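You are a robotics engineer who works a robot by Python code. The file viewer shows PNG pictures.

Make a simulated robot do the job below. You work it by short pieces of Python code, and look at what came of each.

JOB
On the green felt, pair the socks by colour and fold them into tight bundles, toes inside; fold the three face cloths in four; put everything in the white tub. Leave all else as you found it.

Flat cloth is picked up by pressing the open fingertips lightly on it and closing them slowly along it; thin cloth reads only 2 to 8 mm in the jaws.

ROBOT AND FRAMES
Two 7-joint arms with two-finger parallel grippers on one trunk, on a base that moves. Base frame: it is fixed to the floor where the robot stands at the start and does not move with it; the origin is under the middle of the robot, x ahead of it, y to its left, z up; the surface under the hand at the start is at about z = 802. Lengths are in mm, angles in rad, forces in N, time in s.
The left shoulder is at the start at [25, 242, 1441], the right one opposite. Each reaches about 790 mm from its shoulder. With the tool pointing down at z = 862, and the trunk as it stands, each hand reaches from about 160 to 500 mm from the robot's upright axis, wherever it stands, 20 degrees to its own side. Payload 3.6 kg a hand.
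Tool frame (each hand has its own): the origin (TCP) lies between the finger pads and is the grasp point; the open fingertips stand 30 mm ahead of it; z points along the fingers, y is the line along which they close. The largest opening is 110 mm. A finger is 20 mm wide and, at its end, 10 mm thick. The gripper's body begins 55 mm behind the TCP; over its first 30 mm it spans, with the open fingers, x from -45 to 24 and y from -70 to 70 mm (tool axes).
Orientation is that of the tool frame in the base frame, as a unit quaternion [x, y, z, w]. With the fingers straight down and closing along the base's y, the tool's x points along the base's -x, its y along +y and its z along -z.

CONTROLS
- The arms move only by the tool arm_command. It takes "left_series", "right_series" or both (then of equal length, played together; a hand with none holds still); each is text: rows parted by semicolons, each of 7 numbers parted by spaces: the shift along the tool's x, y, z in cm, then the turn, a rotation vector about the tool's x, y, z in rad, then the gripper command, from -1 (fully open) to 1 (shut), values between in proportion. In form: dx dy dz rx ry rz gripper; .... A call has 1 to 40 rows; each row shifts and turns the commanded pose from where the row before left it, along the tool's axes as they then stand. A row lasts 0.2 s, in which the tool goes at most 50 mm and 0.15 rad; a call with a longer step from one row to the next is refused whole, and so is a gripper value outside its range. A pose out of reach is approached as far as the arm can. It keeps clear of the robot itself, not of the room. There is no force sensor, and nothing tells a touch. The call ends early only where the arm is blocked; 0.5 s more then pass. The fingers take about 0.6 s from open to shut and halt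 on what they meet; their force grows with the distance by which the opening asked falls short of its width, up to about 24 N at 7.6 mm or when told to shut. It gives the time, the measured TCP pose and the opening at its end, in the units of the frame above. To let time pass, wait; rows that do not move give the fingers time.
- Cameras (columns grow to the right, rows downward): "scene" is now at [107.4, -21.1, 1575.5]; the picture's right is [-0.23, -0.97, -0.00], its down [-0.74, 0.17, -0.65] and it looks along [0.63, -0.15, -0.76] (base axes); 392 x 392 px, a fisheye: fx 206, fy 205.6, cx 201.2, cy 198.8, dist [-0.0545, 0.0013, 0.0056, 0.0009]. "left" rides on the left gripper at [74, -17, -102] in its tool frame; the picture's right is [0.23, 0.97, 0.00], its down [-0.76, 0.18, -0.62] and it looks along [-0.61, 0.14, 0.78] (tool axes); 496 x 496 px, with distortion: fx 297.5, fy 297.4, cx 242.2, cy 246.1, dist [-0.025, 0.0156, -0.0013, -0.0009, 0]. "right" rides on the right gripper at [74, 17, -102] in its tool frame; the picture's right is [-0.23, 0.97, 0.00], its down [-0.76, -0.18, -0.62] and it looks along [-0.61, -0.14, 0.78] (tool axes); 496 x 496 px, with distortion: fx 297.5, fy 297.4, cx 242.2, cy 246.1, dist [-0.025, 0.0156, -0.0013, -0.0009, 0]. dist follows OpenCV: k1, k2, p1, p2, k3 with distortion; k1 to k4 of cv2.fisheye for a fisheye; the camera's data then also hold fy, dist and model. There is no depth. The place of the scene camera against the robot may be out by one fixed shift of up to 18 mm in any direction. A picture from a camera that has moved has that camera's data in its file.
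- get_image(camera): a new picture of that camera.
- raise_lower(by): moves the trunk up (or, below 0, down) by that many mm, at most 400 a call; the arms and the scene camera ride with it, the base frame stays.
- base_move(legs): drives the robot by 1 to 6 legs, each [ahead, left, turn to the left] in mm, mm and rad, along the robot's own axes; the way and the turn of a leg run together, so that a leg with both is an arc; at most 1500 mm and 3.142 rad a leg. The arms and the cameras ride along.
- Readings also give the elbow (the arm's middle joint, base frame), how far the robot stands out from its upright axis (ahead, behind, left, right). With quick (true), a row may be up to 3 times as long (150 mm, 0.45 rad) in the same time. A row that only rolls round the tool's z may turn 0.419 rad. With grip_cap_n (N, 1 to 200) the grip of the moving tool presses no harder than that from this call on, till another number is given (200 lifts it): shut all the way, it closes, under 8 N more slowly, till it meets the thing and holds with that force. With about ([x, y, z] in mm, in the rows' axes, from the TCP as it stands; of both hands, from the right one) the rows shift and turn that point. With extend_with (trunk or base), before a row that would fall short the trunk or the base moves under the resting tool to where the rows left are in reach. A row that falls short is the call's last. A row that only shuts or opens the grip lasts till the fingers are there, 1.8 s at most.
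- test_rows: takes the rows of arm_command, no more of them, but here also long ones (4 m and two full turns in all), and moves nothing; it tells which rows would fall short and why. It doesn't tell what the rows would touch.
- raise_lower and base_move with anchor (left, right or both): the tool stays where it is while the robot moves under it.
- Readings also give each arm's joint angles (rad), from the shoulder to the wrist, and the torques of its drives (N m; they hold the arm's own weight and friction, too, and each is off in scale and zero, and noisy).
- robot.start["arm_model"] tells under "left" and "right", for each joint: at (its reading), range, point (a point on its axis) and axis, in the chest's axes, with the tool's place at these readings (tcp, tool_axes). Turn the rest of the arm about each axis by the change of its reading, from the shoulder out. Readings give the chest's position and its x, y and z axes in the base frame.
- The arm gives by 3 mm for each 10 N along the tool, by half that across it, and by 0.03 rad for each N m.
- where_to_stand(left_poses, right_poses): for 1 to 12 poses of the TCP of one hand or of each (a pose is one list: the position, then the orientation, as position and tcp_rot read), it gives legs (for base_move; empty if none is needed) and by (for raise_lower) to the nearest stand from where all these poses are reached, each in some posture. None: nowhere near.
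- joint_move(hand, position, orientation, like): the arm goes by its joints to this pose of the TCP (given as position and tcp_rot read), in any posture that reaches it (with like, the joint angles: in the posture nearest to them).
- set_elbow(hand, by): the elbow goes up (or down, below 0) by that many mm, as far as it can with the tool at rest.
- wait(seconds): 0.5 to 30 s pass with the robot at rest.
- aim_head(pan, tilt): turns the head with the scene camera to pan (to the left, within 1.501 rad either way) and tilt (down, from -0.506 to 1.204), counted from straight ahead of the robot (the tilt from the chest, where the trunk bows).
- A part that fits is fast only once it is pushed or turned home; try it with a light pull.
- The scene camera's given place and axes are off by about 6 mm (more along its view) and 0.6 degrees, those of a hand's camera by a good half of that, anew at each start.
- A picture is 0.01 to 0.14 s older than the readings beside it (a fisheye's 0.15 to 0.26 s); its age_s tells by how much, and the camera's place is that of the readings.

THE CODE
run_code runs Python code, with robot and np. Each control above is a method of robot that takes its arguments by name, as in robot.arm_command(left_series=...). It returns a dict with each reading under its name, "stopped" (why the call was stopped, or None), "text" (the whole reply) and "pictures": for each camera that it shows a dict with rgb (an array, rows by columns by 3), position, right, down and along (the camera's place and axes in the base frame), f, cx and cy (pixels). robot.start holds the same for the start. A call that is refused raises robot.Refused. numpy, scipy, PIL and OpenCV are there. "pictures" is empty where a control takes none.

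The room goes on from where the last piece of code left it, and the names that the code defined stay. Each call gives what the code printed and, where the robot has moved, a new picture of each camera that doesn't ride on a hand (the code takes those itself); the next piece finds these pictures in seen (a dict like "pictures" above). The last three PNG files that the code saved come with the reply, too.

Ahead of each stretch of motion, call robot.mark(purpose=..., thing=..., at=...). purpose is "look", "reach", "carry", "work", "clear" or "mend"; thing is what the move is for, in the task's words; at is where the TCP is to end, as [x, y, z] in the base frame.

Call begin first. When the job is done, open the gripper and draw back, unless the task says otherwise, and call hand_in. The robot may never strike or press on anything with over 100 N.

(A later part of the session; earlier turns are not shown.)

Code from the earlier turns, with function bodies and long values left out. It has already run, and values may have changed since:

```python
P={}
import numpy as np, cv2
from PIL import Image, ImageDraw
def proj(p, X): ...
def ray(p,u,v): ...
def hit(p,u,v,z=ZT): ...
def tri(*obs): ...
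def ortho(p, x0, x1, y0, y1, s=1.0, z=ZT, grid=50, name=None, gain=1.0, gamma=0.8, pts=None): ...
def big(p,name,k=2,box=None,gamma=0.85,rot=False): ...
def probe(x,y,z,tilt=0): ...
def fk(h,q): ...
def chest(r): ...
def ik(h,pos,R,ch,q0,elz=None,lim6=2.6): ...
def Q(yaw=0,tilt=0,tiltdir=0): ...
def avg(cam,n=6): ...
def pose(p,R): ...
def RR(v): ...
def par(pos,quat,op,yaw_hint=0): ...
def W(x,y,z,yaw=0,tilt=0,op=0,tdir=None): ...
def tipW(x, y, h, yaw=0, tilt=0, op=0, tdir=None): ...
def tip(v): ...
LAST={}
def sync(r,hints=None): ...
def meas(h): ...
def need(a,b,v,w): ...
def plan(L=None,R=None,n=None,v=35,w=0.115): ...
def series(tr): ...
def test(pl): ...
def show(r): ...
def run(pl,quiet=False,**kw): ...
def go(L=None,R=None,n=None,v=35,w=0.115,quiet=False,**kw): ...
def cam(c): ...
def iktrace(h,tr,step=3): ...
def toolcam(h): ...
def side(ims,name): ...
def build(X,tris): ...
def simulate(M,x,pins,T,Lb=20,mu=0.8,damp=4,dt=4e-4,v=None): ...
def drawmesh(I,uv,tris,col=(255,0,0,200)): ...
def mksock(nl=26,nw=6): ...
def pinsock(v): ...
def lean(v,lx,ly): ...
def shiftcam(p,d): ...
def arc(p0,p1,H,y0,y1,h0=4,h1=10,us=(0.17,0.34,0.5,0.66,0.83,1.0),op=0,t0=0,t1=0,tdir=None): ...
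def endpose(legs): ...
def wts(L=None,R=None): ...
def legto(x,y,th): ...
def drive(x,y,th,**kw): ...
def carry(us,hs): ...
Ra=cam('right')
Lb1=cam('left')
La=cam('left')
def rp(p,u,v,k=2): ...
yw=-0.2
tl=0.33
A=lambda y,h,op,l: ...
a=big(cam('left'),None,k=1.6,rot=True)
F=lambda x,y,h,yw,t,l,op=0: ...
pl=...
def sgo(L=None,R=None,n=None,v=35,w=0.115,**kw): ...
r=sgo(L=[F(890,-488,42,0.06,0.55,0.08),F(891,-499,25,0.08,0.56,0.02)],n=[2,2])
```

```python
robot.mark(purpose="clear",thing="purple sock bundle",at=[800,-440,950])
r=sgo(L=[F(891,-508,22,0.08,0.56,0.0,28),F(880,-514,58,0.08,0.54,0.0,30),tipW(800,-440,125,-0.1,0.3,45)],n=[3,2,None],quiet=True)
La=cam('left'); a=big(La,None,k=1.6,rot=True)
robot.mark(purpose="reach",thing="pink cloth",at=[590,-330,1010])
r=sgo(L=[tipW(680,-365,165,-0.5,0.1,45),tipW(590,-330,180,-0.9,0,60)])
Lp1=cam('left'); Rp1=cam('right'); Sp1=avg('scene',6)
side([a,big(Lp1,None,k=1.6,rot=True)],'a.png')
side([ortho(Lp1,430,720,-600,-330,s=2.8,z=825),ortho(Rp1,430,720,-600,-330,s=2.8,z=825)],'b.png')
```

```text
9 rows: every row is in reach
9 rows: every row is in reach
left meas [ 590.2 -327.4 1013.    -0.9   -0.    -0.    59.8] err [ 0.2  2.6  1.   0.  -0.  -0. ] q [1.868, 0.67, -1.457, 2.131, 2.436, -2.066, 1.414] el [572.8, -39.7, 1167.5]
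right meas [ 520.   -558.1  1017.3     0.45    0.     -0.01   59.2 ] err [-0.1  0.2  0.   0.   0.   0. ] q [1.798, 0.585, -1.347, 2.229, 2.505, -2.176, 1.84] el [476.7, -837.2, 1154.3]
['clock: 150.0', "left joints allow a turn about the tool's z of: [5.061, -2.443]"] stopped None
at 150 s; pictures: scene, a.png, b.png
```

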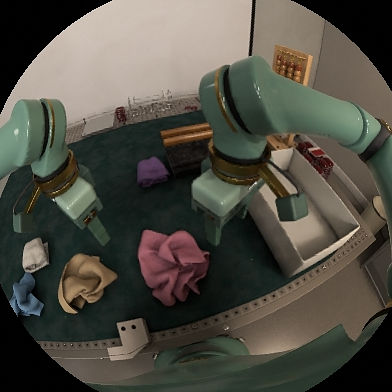

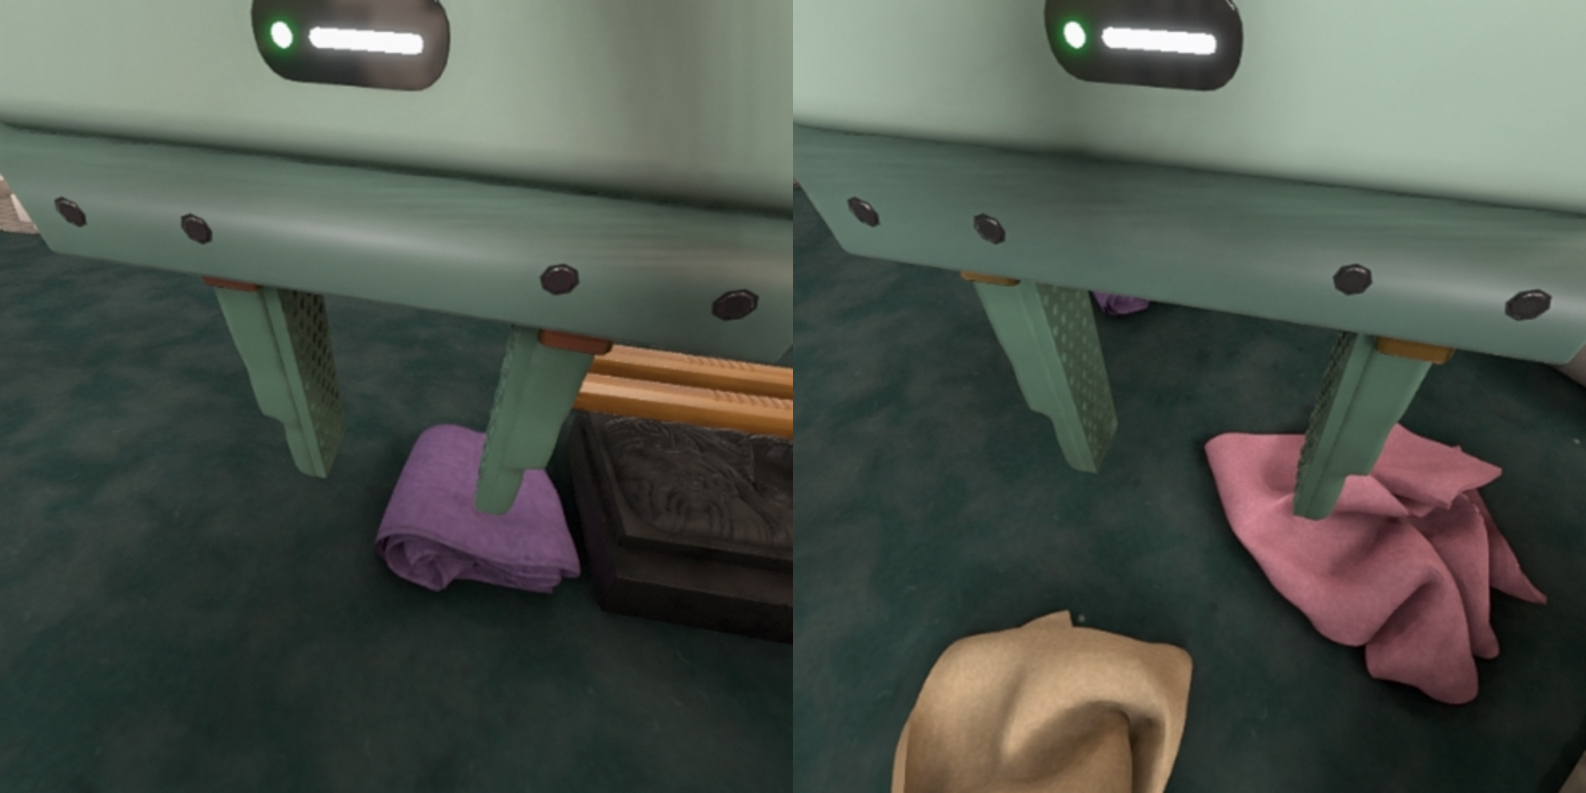

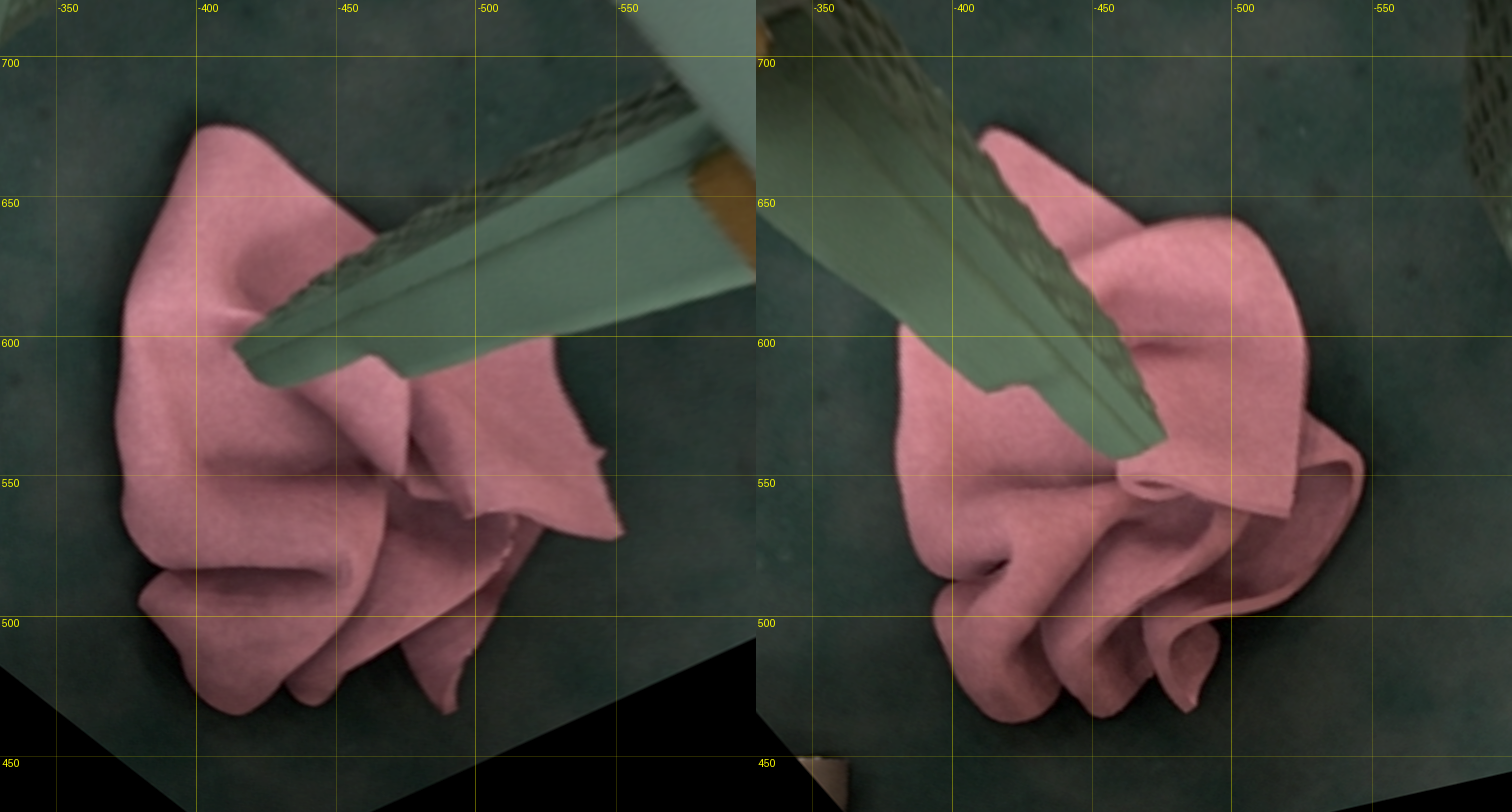

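```python
def crop(p,center,half,k,rot=True,gamma=1.0,stretch=True):
    u,v=proj(p,center)[0]; u0,v0=int(u-half),int(v-half)
    I=Image.fromarray(p['rgb']).crop((u0,v0,u0+2*half,v0+2*half)).resize((int(2*half*k),)*2,Image.BICUBIC)
    a=np.asarray(I).astype(float)
    if stretch: a=a/np.percentile(a,99.7)*255
    a=(np.clip(a/255,0,1)**gamma*255).astype(np.uint8); I=Image.fromarray(a)
    if rot: I=I.rotate(180)
    Wd=I.width; d=ImageDraw.Draw(I)
    for t in range((u0//20+1)*20,u0+2*half,20):
        x=(t-u0+0.5)*k; x=Wd-x if rot else x; d.line([(x,0),(x,8)],fill='yellow'); d.text((x+2,6),str(t),fill='yellow')
    for t in range((v0//20+1)*20,v0+2*half,20):
        y=(t-v0+0.5)*k; y=Wd-y if rot else y; d.line([(0,y),(8,y)],fill='yellow'); d.text((10,y-4),str(t),fill='yellow')
    def back(x,y):
        if rot: x,y=Wd-x,Wd-y
        return (p,u0+x/k-0.5,v0+y/k-0.5)
    return I,back
Rp1=avg('right',3); Lp1=avg('left',3)
c0=[555,-465,825]
A1,bR=crop(Rp1,c0,105,3.8); A2,bL=crop(Lp1,c0,125,3.2); side([A1,A2],'a.png')
A3,bR0=crop(P['right'],c0,85,4.6); A4,bS=crop(Sp1,c0,50,8,rot=False); side([A3,A4],'b.png')
```

```text
at 150 s; pictures: a.png, b.png
```

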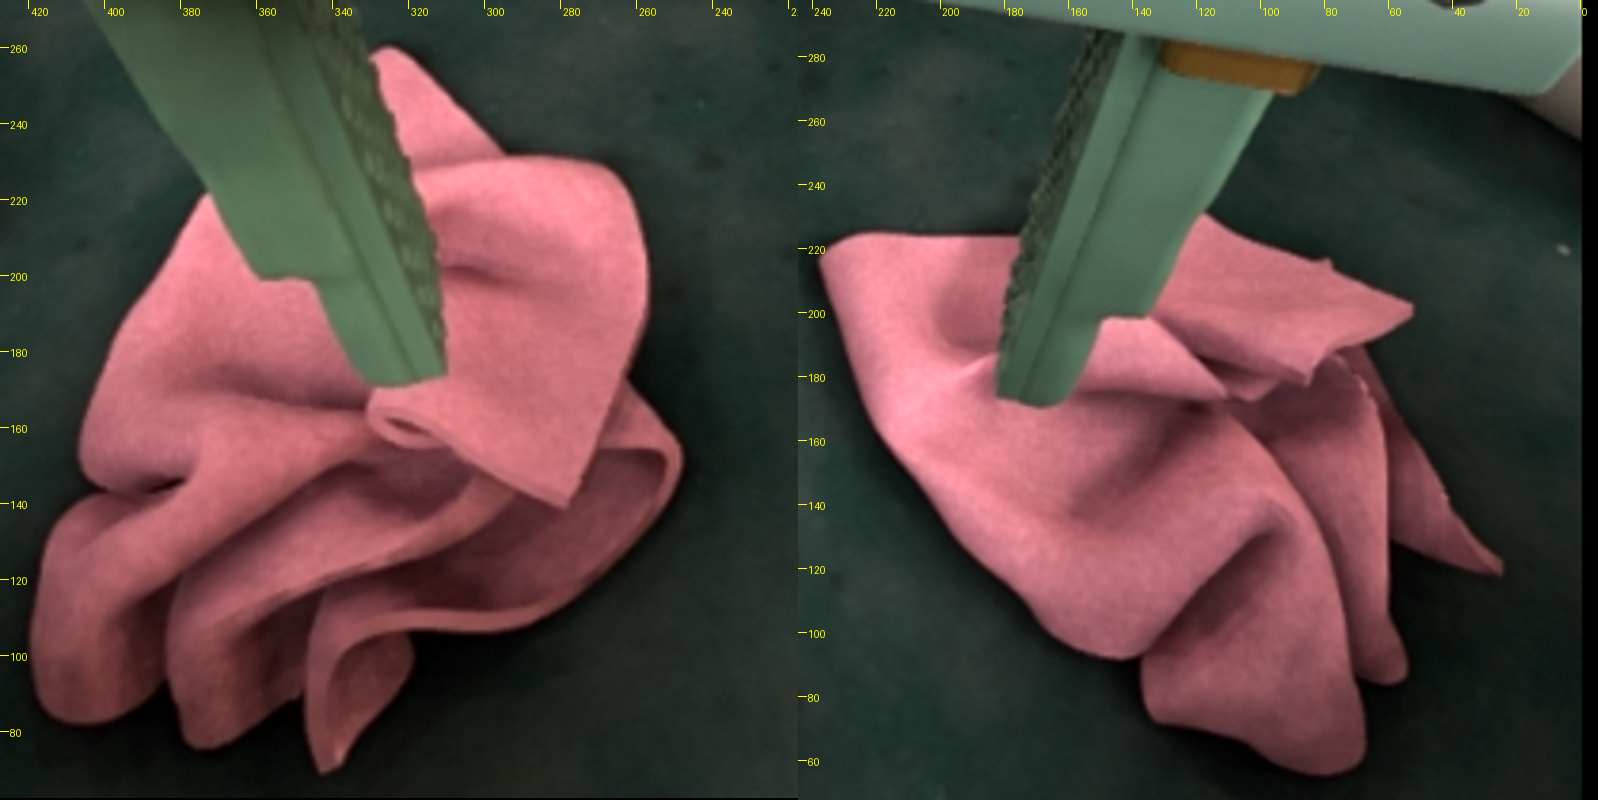

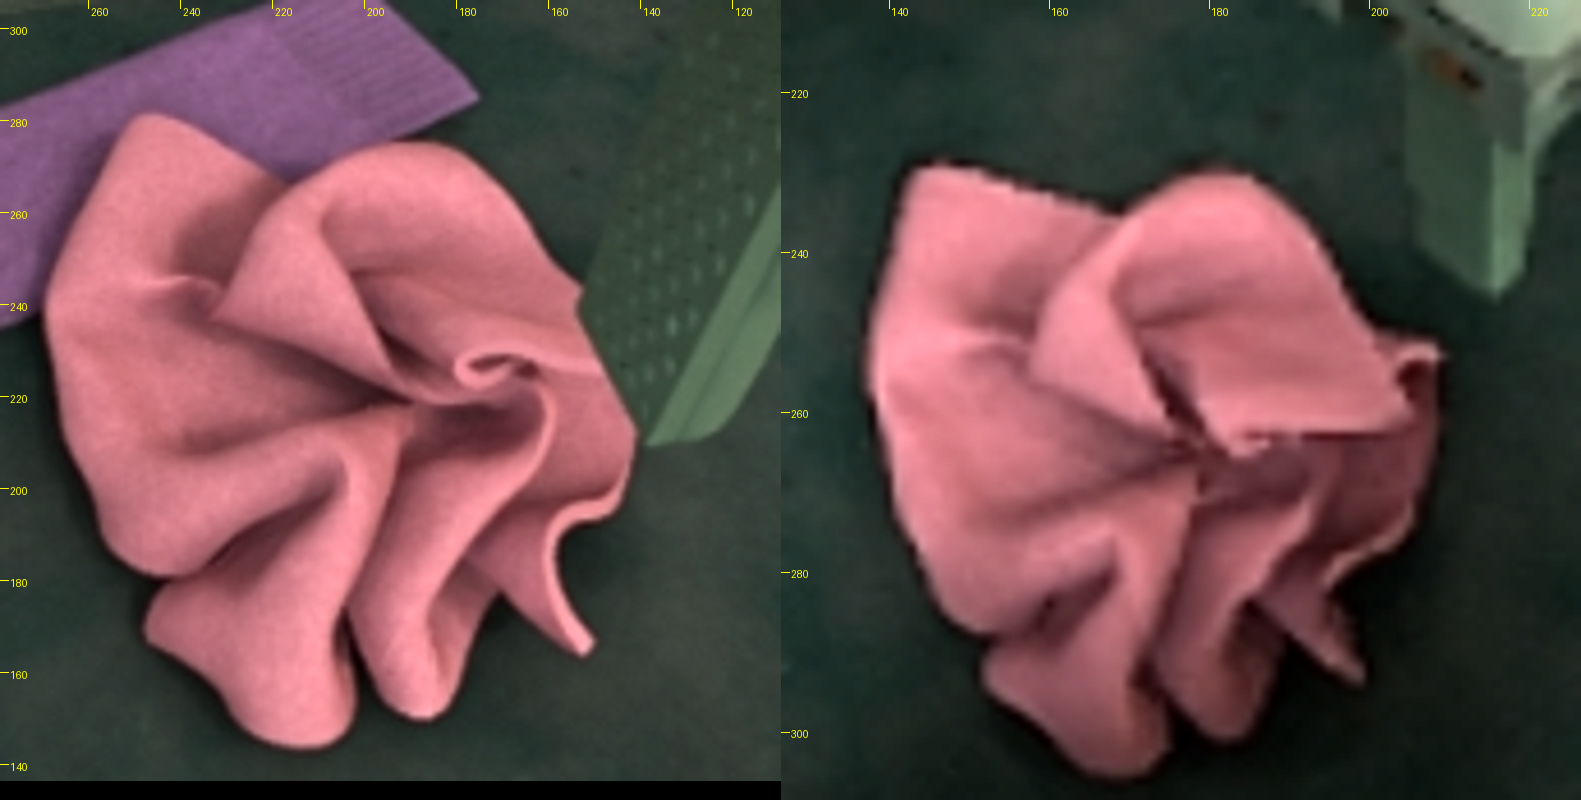

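```python
print('A',tri(bR(566,505),bL(615,311)), tri(bR(566,505),bL(615,311),bR0(600,372)))
print('B',tri(bR(330,770),bL(704,570)), tri(bR(330,770),bL(704,570),bR0(588,650)))
print('A edge kink',tri(bR(370,410),bL(510,382),bR0(460,372)))
print('rim',tri(bR(683,455),bR0(636,432)))
# epipolar check of the flap's right edge
for z in [815,825,835,845,855]:
    X=hit(*bR(645,290),z); print(z,X,proj(Lp1,X)[0], proj(P['right'],X)[0])
```

```text
A (array([ 528.13, -525.2 ,  851.97]), [0.2596771719848636, 0.259677171984875]) (array([ 529.92, -521.09,  850.12]), [3.842509770615801, 4.622186368345087, 7.487003473584572])
B (array([ 466.41, -486.79,  829.93]), [0.18453132398998698, 0.18453132399003716]) (array([ 466.68, -486.72,  830.39]), [0.5023449176173775, 0.16918996288220728, 0.5214600895435288])
A edge kink (array([ 535.71, -473.58,  858.28]), [1.5819467633738178, 0.8457818843215903, 0.9840587228013878])
rim (array([ 556.34, -546.15,  790.29]), [11.906142000248503, 11.906142000248375])
815 [ 606.97 -522.58  815.  ] [127.43 228.13] [170.28 254.43]
825 [ 601.68 -524.33  825.  ] [120.44 230.79] [166.44 256.39]
835 [ 596.39 -526.07  835.  ] [113.06 233.6 ] [162.39 258.46]
845 [ 591.1  -527.81  845.  ] [105.26 236.56] [158.13 260.64]
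855 [ 585.82 -529.55  855.  ] [ 97.  239.7] [153.63 262.93]
at 150 s; pictures: none, as the robot has not moved
```

```python
robot.mark(purpose="reach",thing="pink cloth",at=[470,-580,1017])
r=drive(105,-455,-0.03)
Rp2=avg('right',3); Lp2=avg('left',3)
A1,bR2=crop(Rp2,c0,105,3.8); A2,bL2=crop(Lp2,c0,125,3.2); side([A1,A2],'a.png')
```

```text
[104.7, -454.7, -0.034]
left meas [ 516.4  -337.4  1012.7    -0.79   -0.01   -0.     59.8 ] err [0. 0. 0. 0. 0. 0.] q [1.868, 0.668, -1.459, 2.133, 2.438, -2.065, 1.415] el [469.4, -51.2, 1167.3]
right meas [ 471.8  -573.3  1018.1     0.55   -0.     -0.01   59.2 ] err [0. 0. 0. 0. 0. 0.] q [1.798, 0.585, -1.347, 2.231, 2.505, -2.176, 1.84] el [459.2, -858.4, 1154.9]
['clock: 151.2'] stopped None
at 151 s; pictures: scene, a.png
```

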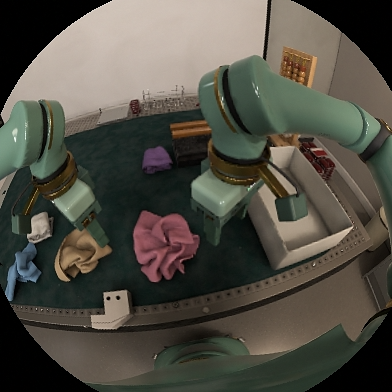

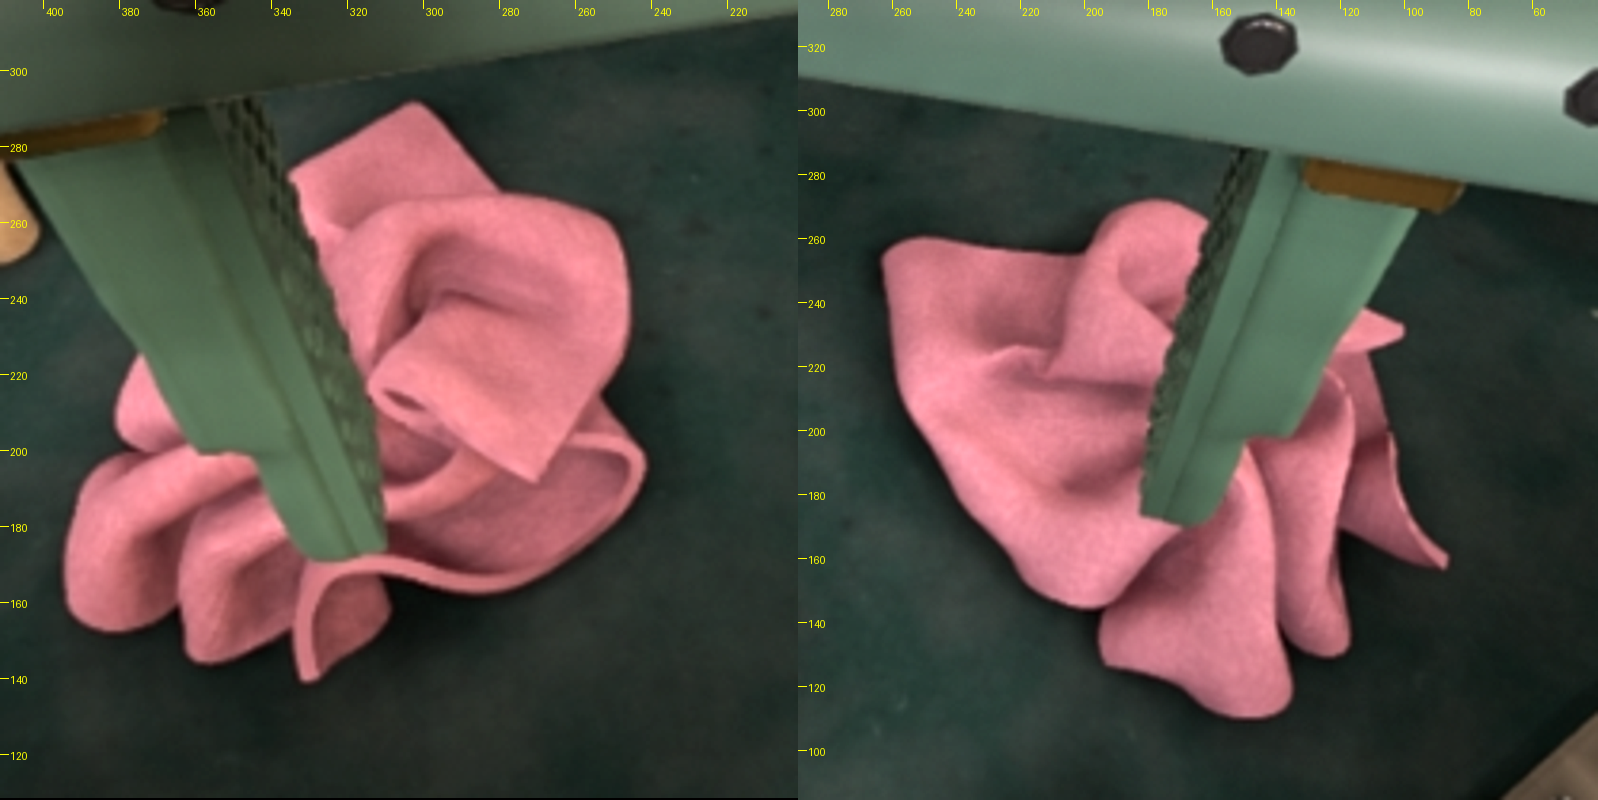

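```python
def T3(p,yaw,lx,ly,op,back=0):
    v=np.array([0,0,0,yaw,lx,ly,op],float); z=RR(v).apply([0,0,1]); v[:3]=np.array(p,float)-(30+back)*z; return v
print(tri(bR2(537,482),bL2(606,331),bR(566,505),bL(615,311)))
gA=(546,-515,846); ar=(1.9,0.47,0.16)
robot.mark(purpose="reach",thing="pink cloth's corner",at=list(T3(gA,*ar,48)[:3]))
r=sgo(R=[T3(gA,1.6,0.38,0.13,50,back=85),T3(gA,*ar,48,back=30)],n=[None,4])
Ra=cam('right'); big(Ra,'a.png',k=2,rot=True)
```

```text
(array([ 527.6 , -525.33,  852.69]), [0.27515423329105476, 0.9426445057649645, 0.06349456452901003, 0.9179956790718639])
14 rows: every row is in reach
!!! SHORT/STOP
left meas [ 515.5  -337.2  1013.     -0.79   -0.01    0.     59.8 ] err [-0.9  0.2  0.3  0.   0.   0. ] q [1.868, 0.668, -1.459, 2.133, 2.438, -2.065, 1.415] el [471.2, -53.6, 1169.1]
right meas [ 513.   -526.2   924.      1.78    0.44    0.15   48.1 ] err [-5.94 -1.99 25.24 -0.12 -0.03 -0.01] q [1.147, 0.452, -1.161, 2.344, 1.644, -2.377, 0.604] el [424.4, -818.9, 979.5]
['clock: 155.2', "right joints allow a turn about the tool's z of: [2.269, -3.665]", 'stopped in row 14 (right hand): the arm was blocked; the commanded pose is now the measured one'] stopped stopped in row 14 (right hand): the arm was blocked; the commanded pose is now the measured one
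Traceback (most recent call last):
  File "code55", line 7, in <module>
    r=sgo(R=[T3(gA,1.6,0.38,0.13,50,back=85),T3(gA,*ar,48,back=30)],n=[None,4])
  File "code50", line 5, in sgo
    return run(pl,**kw)
Exception: stopped: 3.665]
trunk travel left (down, up): [-255.0, 508.0]
robot x, y, heading: [104.7, -454.5, -0.034]
stands out: [465.0, 298.0, 476.0, 423.0]
chest position: [176.4, -456.9, 1142.1]
chest axes: [[0.9809, -0.033, -0.1914], [0.0336, 0.9994, -0.0001], [0.1913, -0.0064, 0.9815]]
head pan, tilt: [-0.227, 0.867]
stopped in row 14 (right hand): the arm was blocked; the commanded pose is now the measured one
at 155 s; pictures: scene
```

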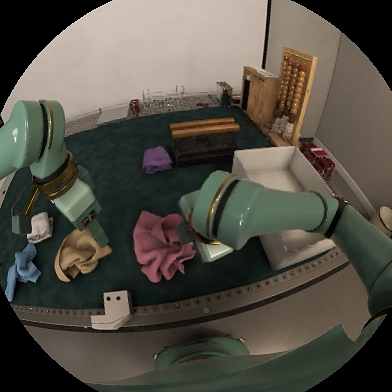

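```python
Sb=avg('scene',6)
side([ortho(shiftcam(Sp1,[11,-6,0]),350,900,-1050,-600,s=1.6,z=802),ortho(shiftcam(Sb,[11,-6,0]),350,900,-1050,-600,s=1.6,z=802)],'a.png')
big(Sb,'b.png',k=5,box=(190,120,392,320))
Ra=cam('right'); big(Ra,'c.png',k=2,rot=True)
print(LAST['right_joint torques'])
```

```text
[9.75, 0.61, 7.09, 3.53, -0.32, -0.18, -0.06]
at 155 s; pictures: a.png, b.png, c.png
```

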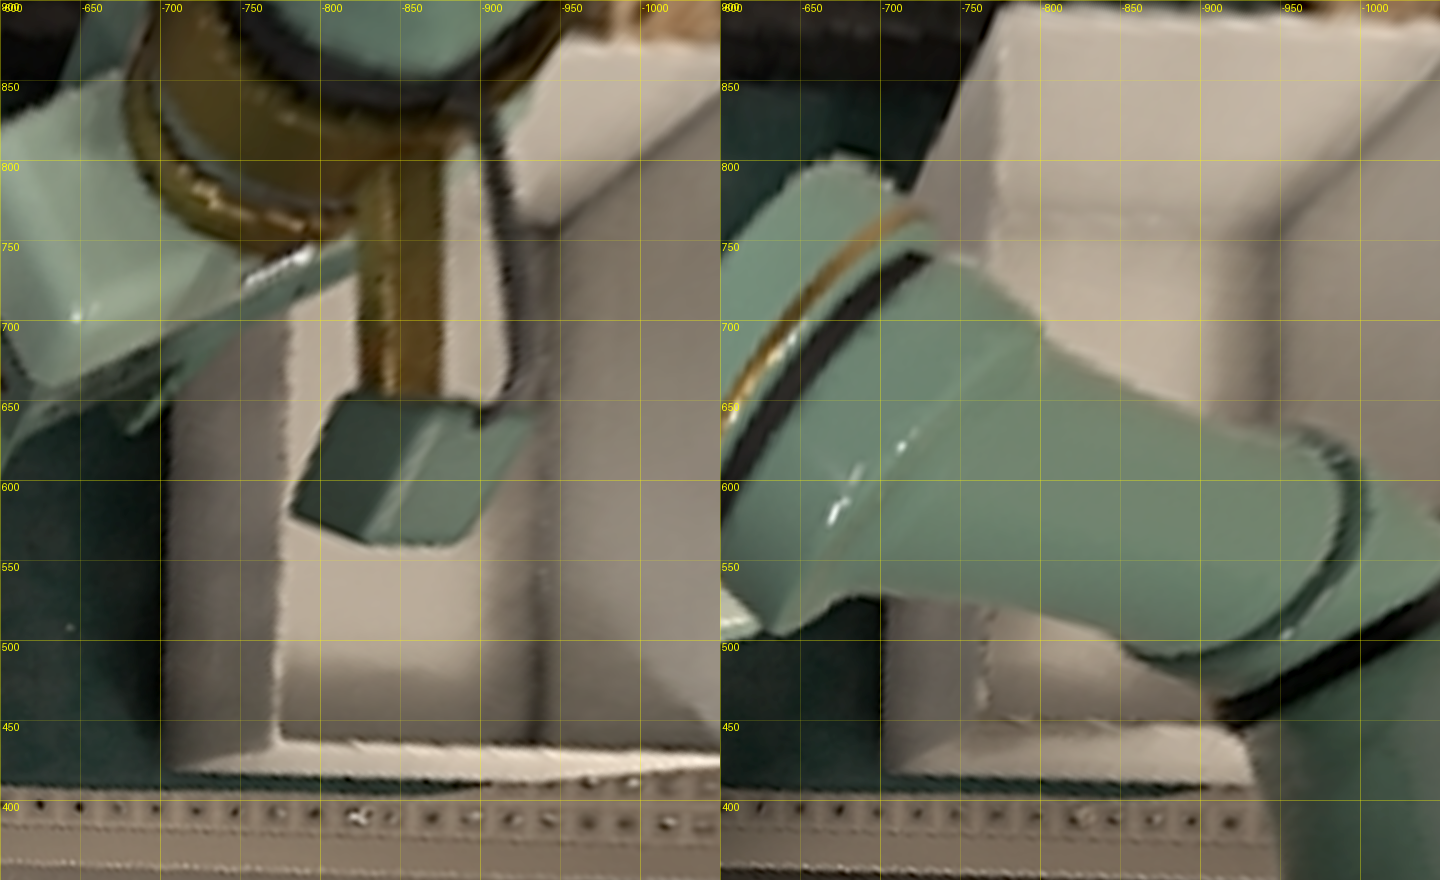

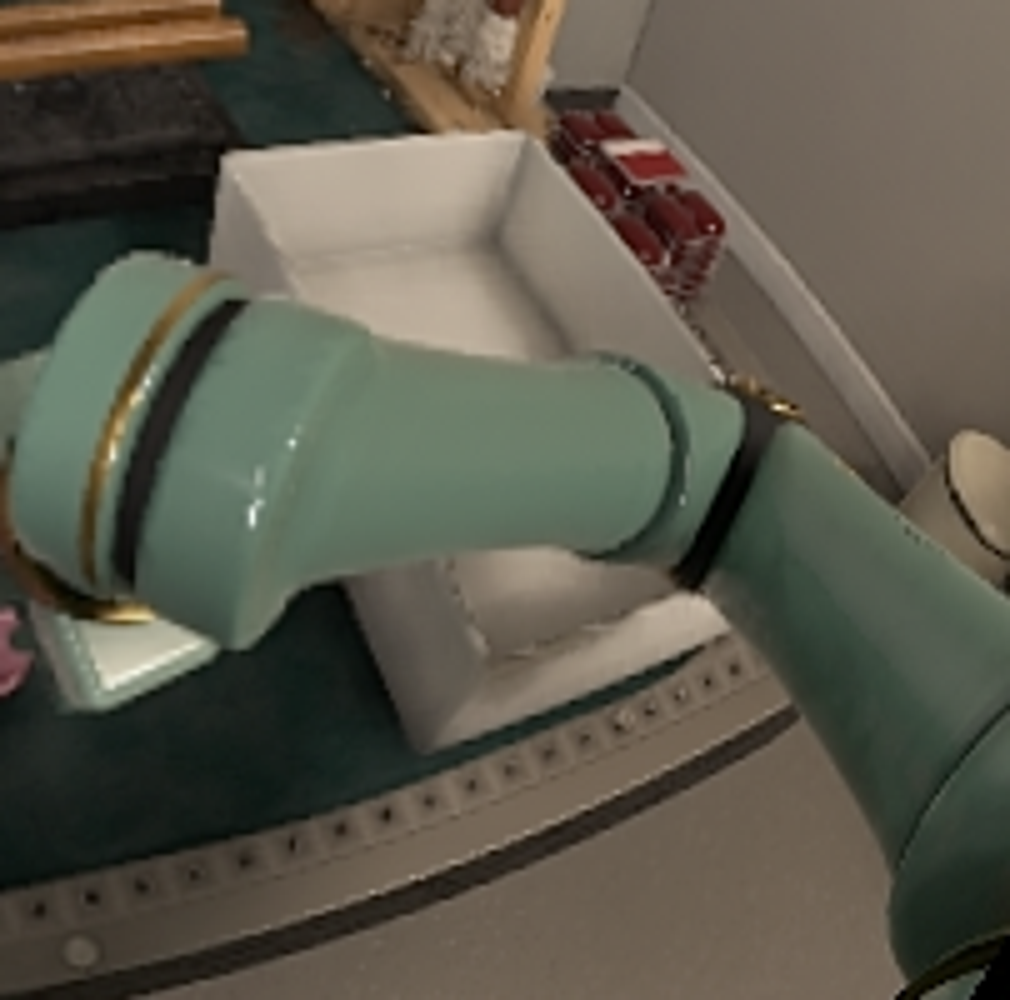

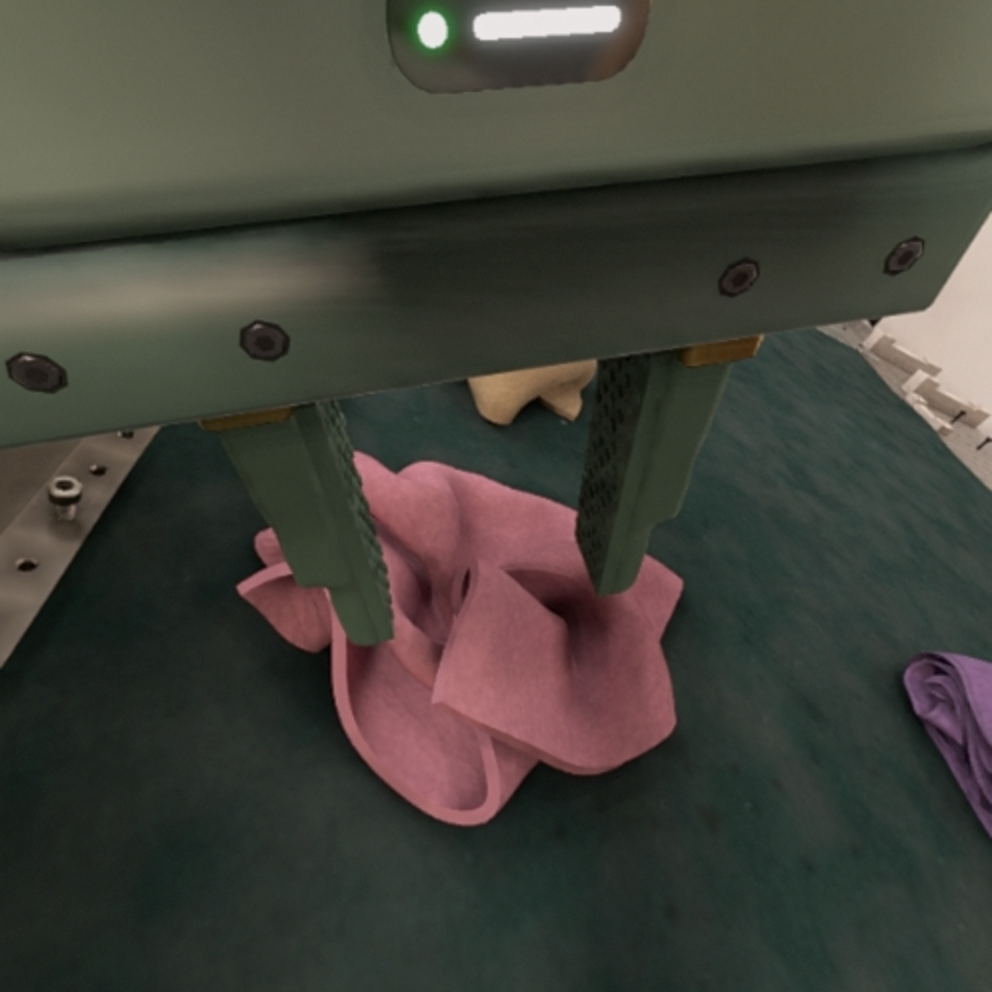

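```python
def obst(p):
    x,y=p[0],p[1]
    if 340<x<830 and -1010<y<-640: return 905
    if x>300: return 845
    return 0
def clearance(h,tr):
    q=np.array(LAST[h+'_joint angles']); ch=chest(LAST); best=(1e9,None)
    for k in range(len(tr)):
        q,e,el=ik(h,tr[k,:3],RR(tr[k]),ch,q)
        pts=(ch[1]@fk(h,q)[2].T).T+ch[0]
        for a,b in ((pts[1],pts[3]),(pts[3],pts[5])):
            for u in np.linspace(0,1,6):
                p=a+(b-a)*u; c_=p[2]-60-obst(p)
                if c_<best[0]: best=(round(c_),k,p.round())
    return best
def sgo(L=None,R=None,n=None,v=35,w=0.115,minc=25,**kw):
    pl=plan(L,R,n,v,w); t=test(pl)
    if 'every row is in reach' not in t: raise Exception('not run')
    for h,tr in pl.items():
        c_=clearance(h,tr); print(h,'arm clearance',c_)
        if c_[0]<minc: raise Exception('arm too low; not run')
    return run(pl,**kw)
robot.mark(purpose="mend",thing="right elbow clear of the tub",at=[513,-526,924])
r=robot.set_elbow(hand='right',by=150); sync(r); show(r)
```

```text
left meas [ 515.4  -337.4  1013.     -0.79   -0.01    0.     59.8 ] err [0. 0. 0. 0. 0. 0.] q [1.866, 0.668, -1.459, 2.131, 2.436, -2.065, 1.415] el [471.2, -53.6, 1169.1]
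right meas [ 512.4  -526.1   924.4     1.78    0.44    0.15   48.1 ] err [0. 0. 0. 0. 0. 0.] q [1.742, 0.52, -1.726, 2.344, 1.499, -1.721, 0.607] el [467.5, -837.2, 1126.4]
['clock: 156.6'] stopped None
at 157 s; pictures: scene
```

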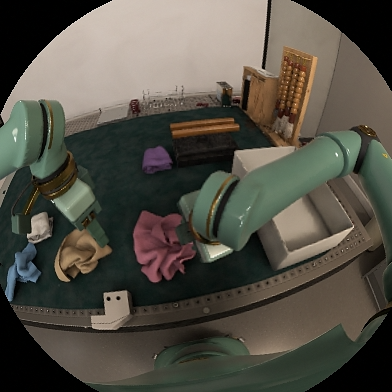

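```python
print(tri(rp(Ra,434,703),bR2(537,482),bL2(606,331)))
robot.mark(purpose="reach",thing="pink cloth's corner",at=list(T3(gA,*ar,48)[:3]))
r=sgo(R=[T3(gA,*ar,48,back=28),T3(gA,*ar,48)],n=[2,3])
Ra=cam('right'); big(Ra,'a.png',k=2,rot=True)
```

```text
(array([ 526.96, -527.25,  850.47]), [3.0144943585007007, 2.834839017515612, 0.9164248136113844])
5 rows: every row is in reach
right arm clearance (94, 5, array([ 454., -663., 1059.]))
left meas [ 515.7  -337.3  1012.8    -0.79   -0.01    0.     59.8 ] err [ 0.3  0.1 -0.2  0.   0.   0. ] q [1.866, 0.668, -1.459, 2.131, 2.436, -2.065, 1.415] el [471.2, -53.6, 1169.1]
right meas [ 532.6  -519.4   872.3     1.9     0.47    0.16   48.1 ] err [ 0.13  0.21 -0.08 -0.   -0.   -0.  ] q [1.604, 0.501, -1.78, 2.234, 1.278, -1.646, 0.414] el [465.2, -832.3, 1086.4]
['clock: 158.0', "right joints allow a turn about the tool's z of: [3.316, -3.84]"] stopped None
at 158 s; pictures: scene, a.png
```

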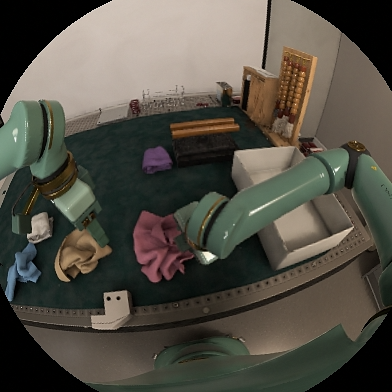

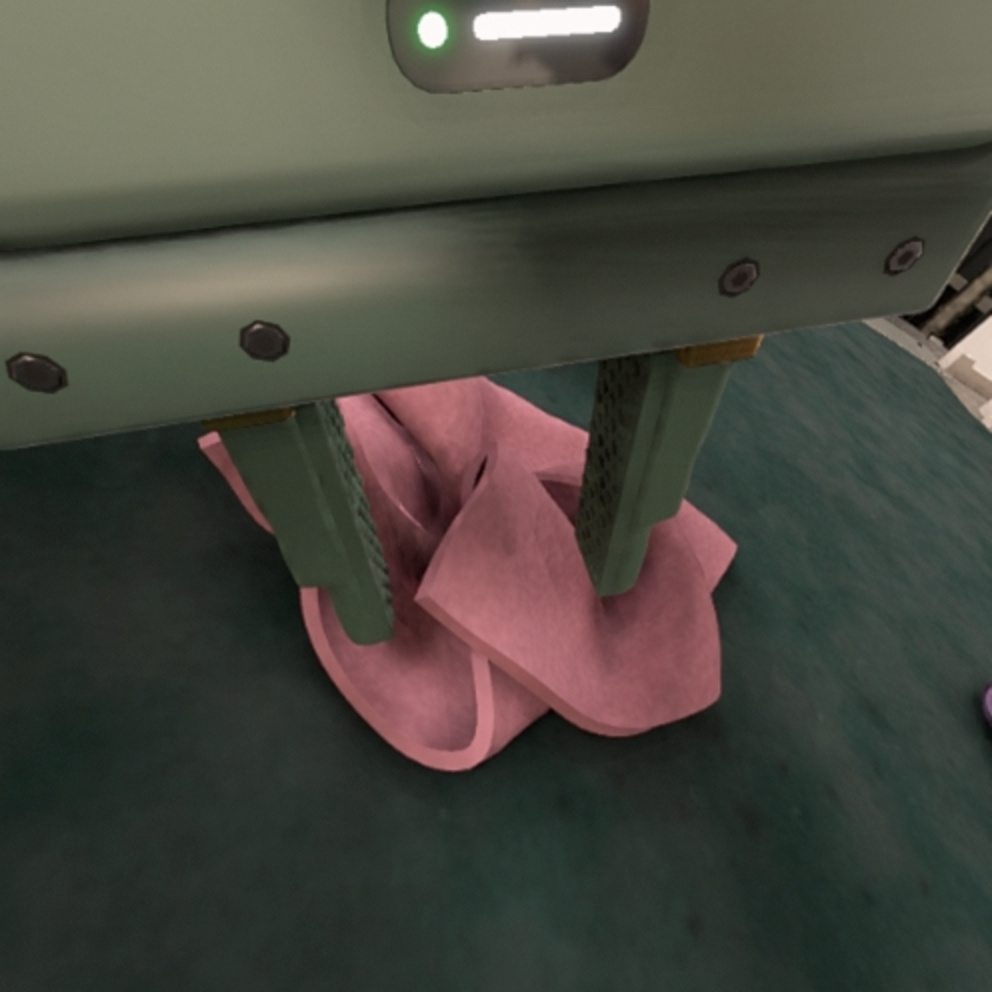

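```python
r=go(R=[T3(gA,*ar,0,back=-3),T3(gA,*ar,0,back=-2)],n=[4,1])
a=big(cam('right'),None,k=1.6,rot=True)
robot.mark(purpose="work",thing="pink cloth: open it out",at=[560,-600,1000])
r=sgo(R=[T3((560,-535,900),1.85,0.35,0.15,0),T3((570,-600,965),1.7,0.1,0.2,0)],v=28)
Ra=cam('right'); La=cam('left'); Sa=avg('scene',4)
side([a,big(Ra,None,k=1.6,rot=True)],'a.png'); side([big(La,None,k=1.6,rot=True),big(Sa,None,k=5,box=(110,150,270,310))],'b.png')
```

```text
left meas [ 515.7  -337.3  1012.8    -0.79   -0.01    0.     59.8 ] err [ 0.3  0.1 -0.2  0.   0.   0. ] q [1.866, 0.668, -1.459, 2.131, 2.436, -2.065, 1.415] el [471.2, -53.6, 1169.1]
right meas [ 532.9  -520.9   870.2     1.9     0.47    0.16    4.1 ] err [-0.47 -1.6  -0.42  0.   -0.   -0.  ] q [1.597, 0.503, -1.782, 2.231, 1.269, -1.639, 0.407] el [466.7, -835.3, 1085.9]
['clock: 164.5', "right joints allow a turn about the tool's z of: [3.491, -3.84]"] stopped None
7 rows: every row is in reach
right arm clearance (92, 0, array([ 455., -662., 1057.]))
left meas [ 515.7  -337.1  1012.7    -0.79   -0.01   -0.     59.8 ] err [ 0.3  0.3 -0.3 -0.  -0.  -0. ] q [1.866, 0.668, -1.459, 2.131, 2.436, -2.065, 1.415] el [471.2, -53.6, 1169.1]
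right meas [ 568.3 -603.8  994.6    1.7    0.1    0.2    4.1] err [ 1.28  2.15  0.35  0.   -0.   -0.  ] q [1.887, 0.77, -1.581, 2.023, 2.152, -1.648, 0.019] el [421.4, -901.7, 1165.3]
['clock: 166.5', "right joints allow a turn about the tool's z of: [3.665, -3.665]"] stopped None
at 167 s; pictures: scene, a.png, b.png
```

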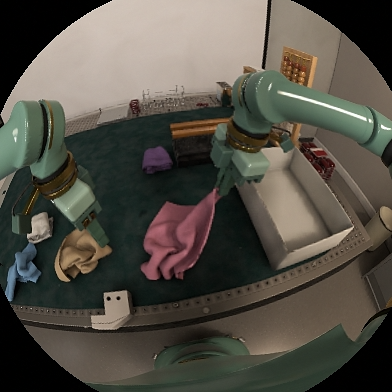

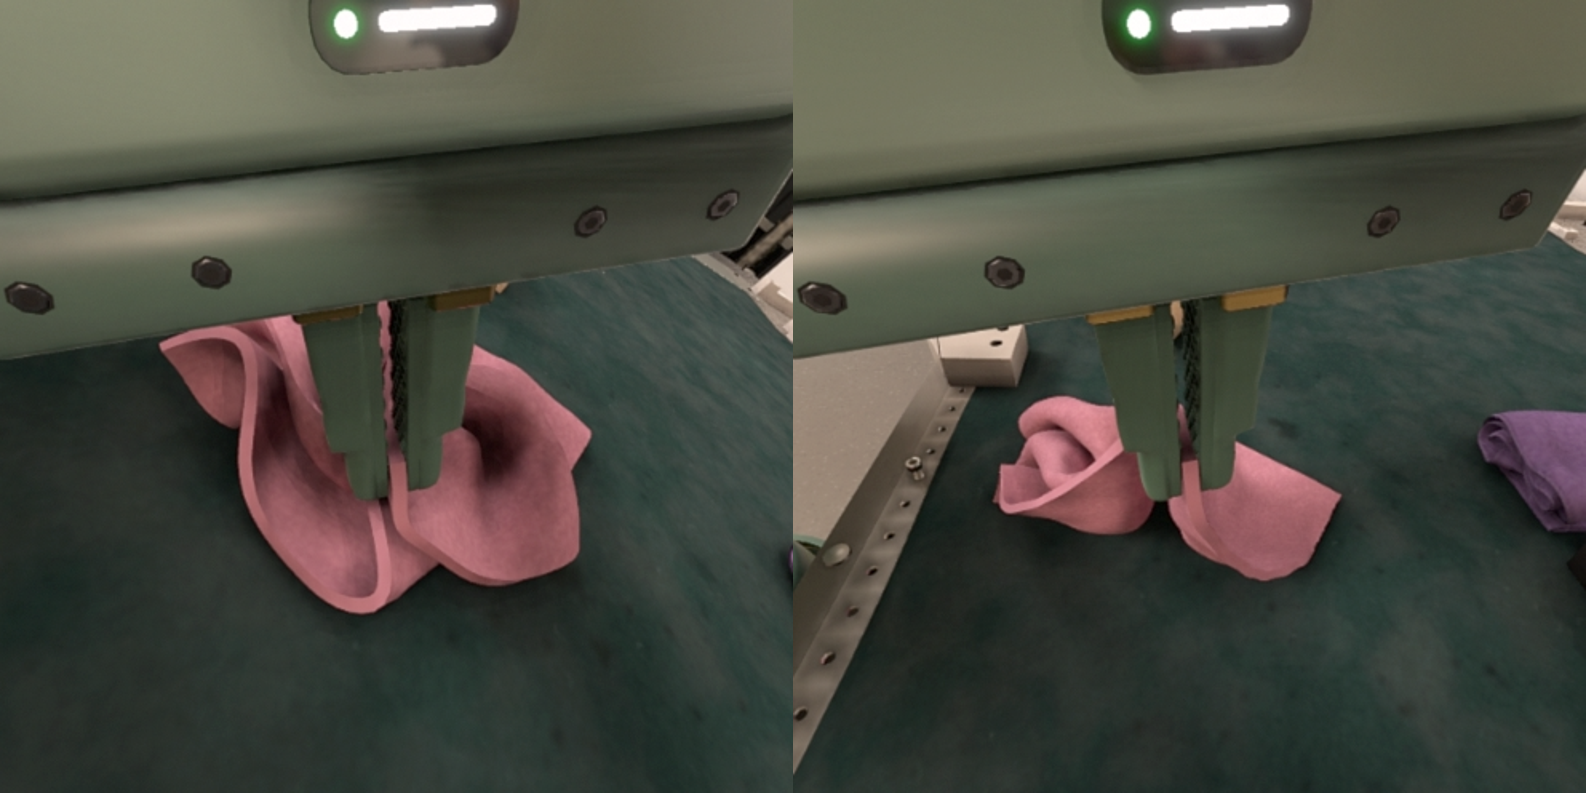

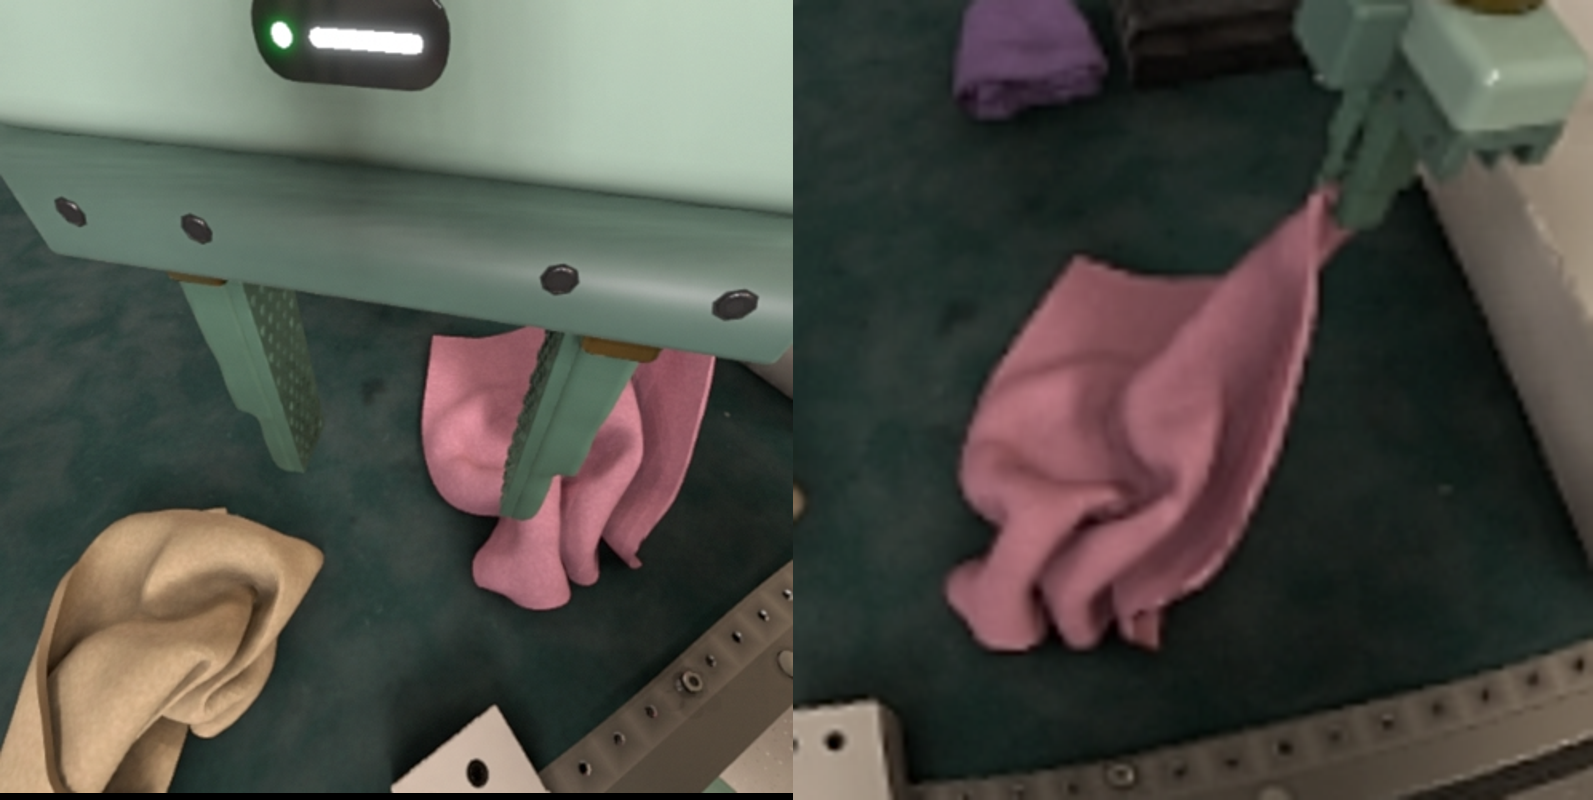

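```python
Ra=avg('right',2); La=avg('left',2)
c1=[560,-460,815]
A1,bR=crop(Ra,c1,130,3); A2,bL=crop(La,c1,110,3.6); side([A1,A2],'a.png')
side([ortho(La,430,720,-600,-330,s=2.8,z=805),ortho(Ra,430,720,-600,-330,s=2.8,z=805)],'b.png')
```

```text
at 167 s; pictures: a.png, b.png
```

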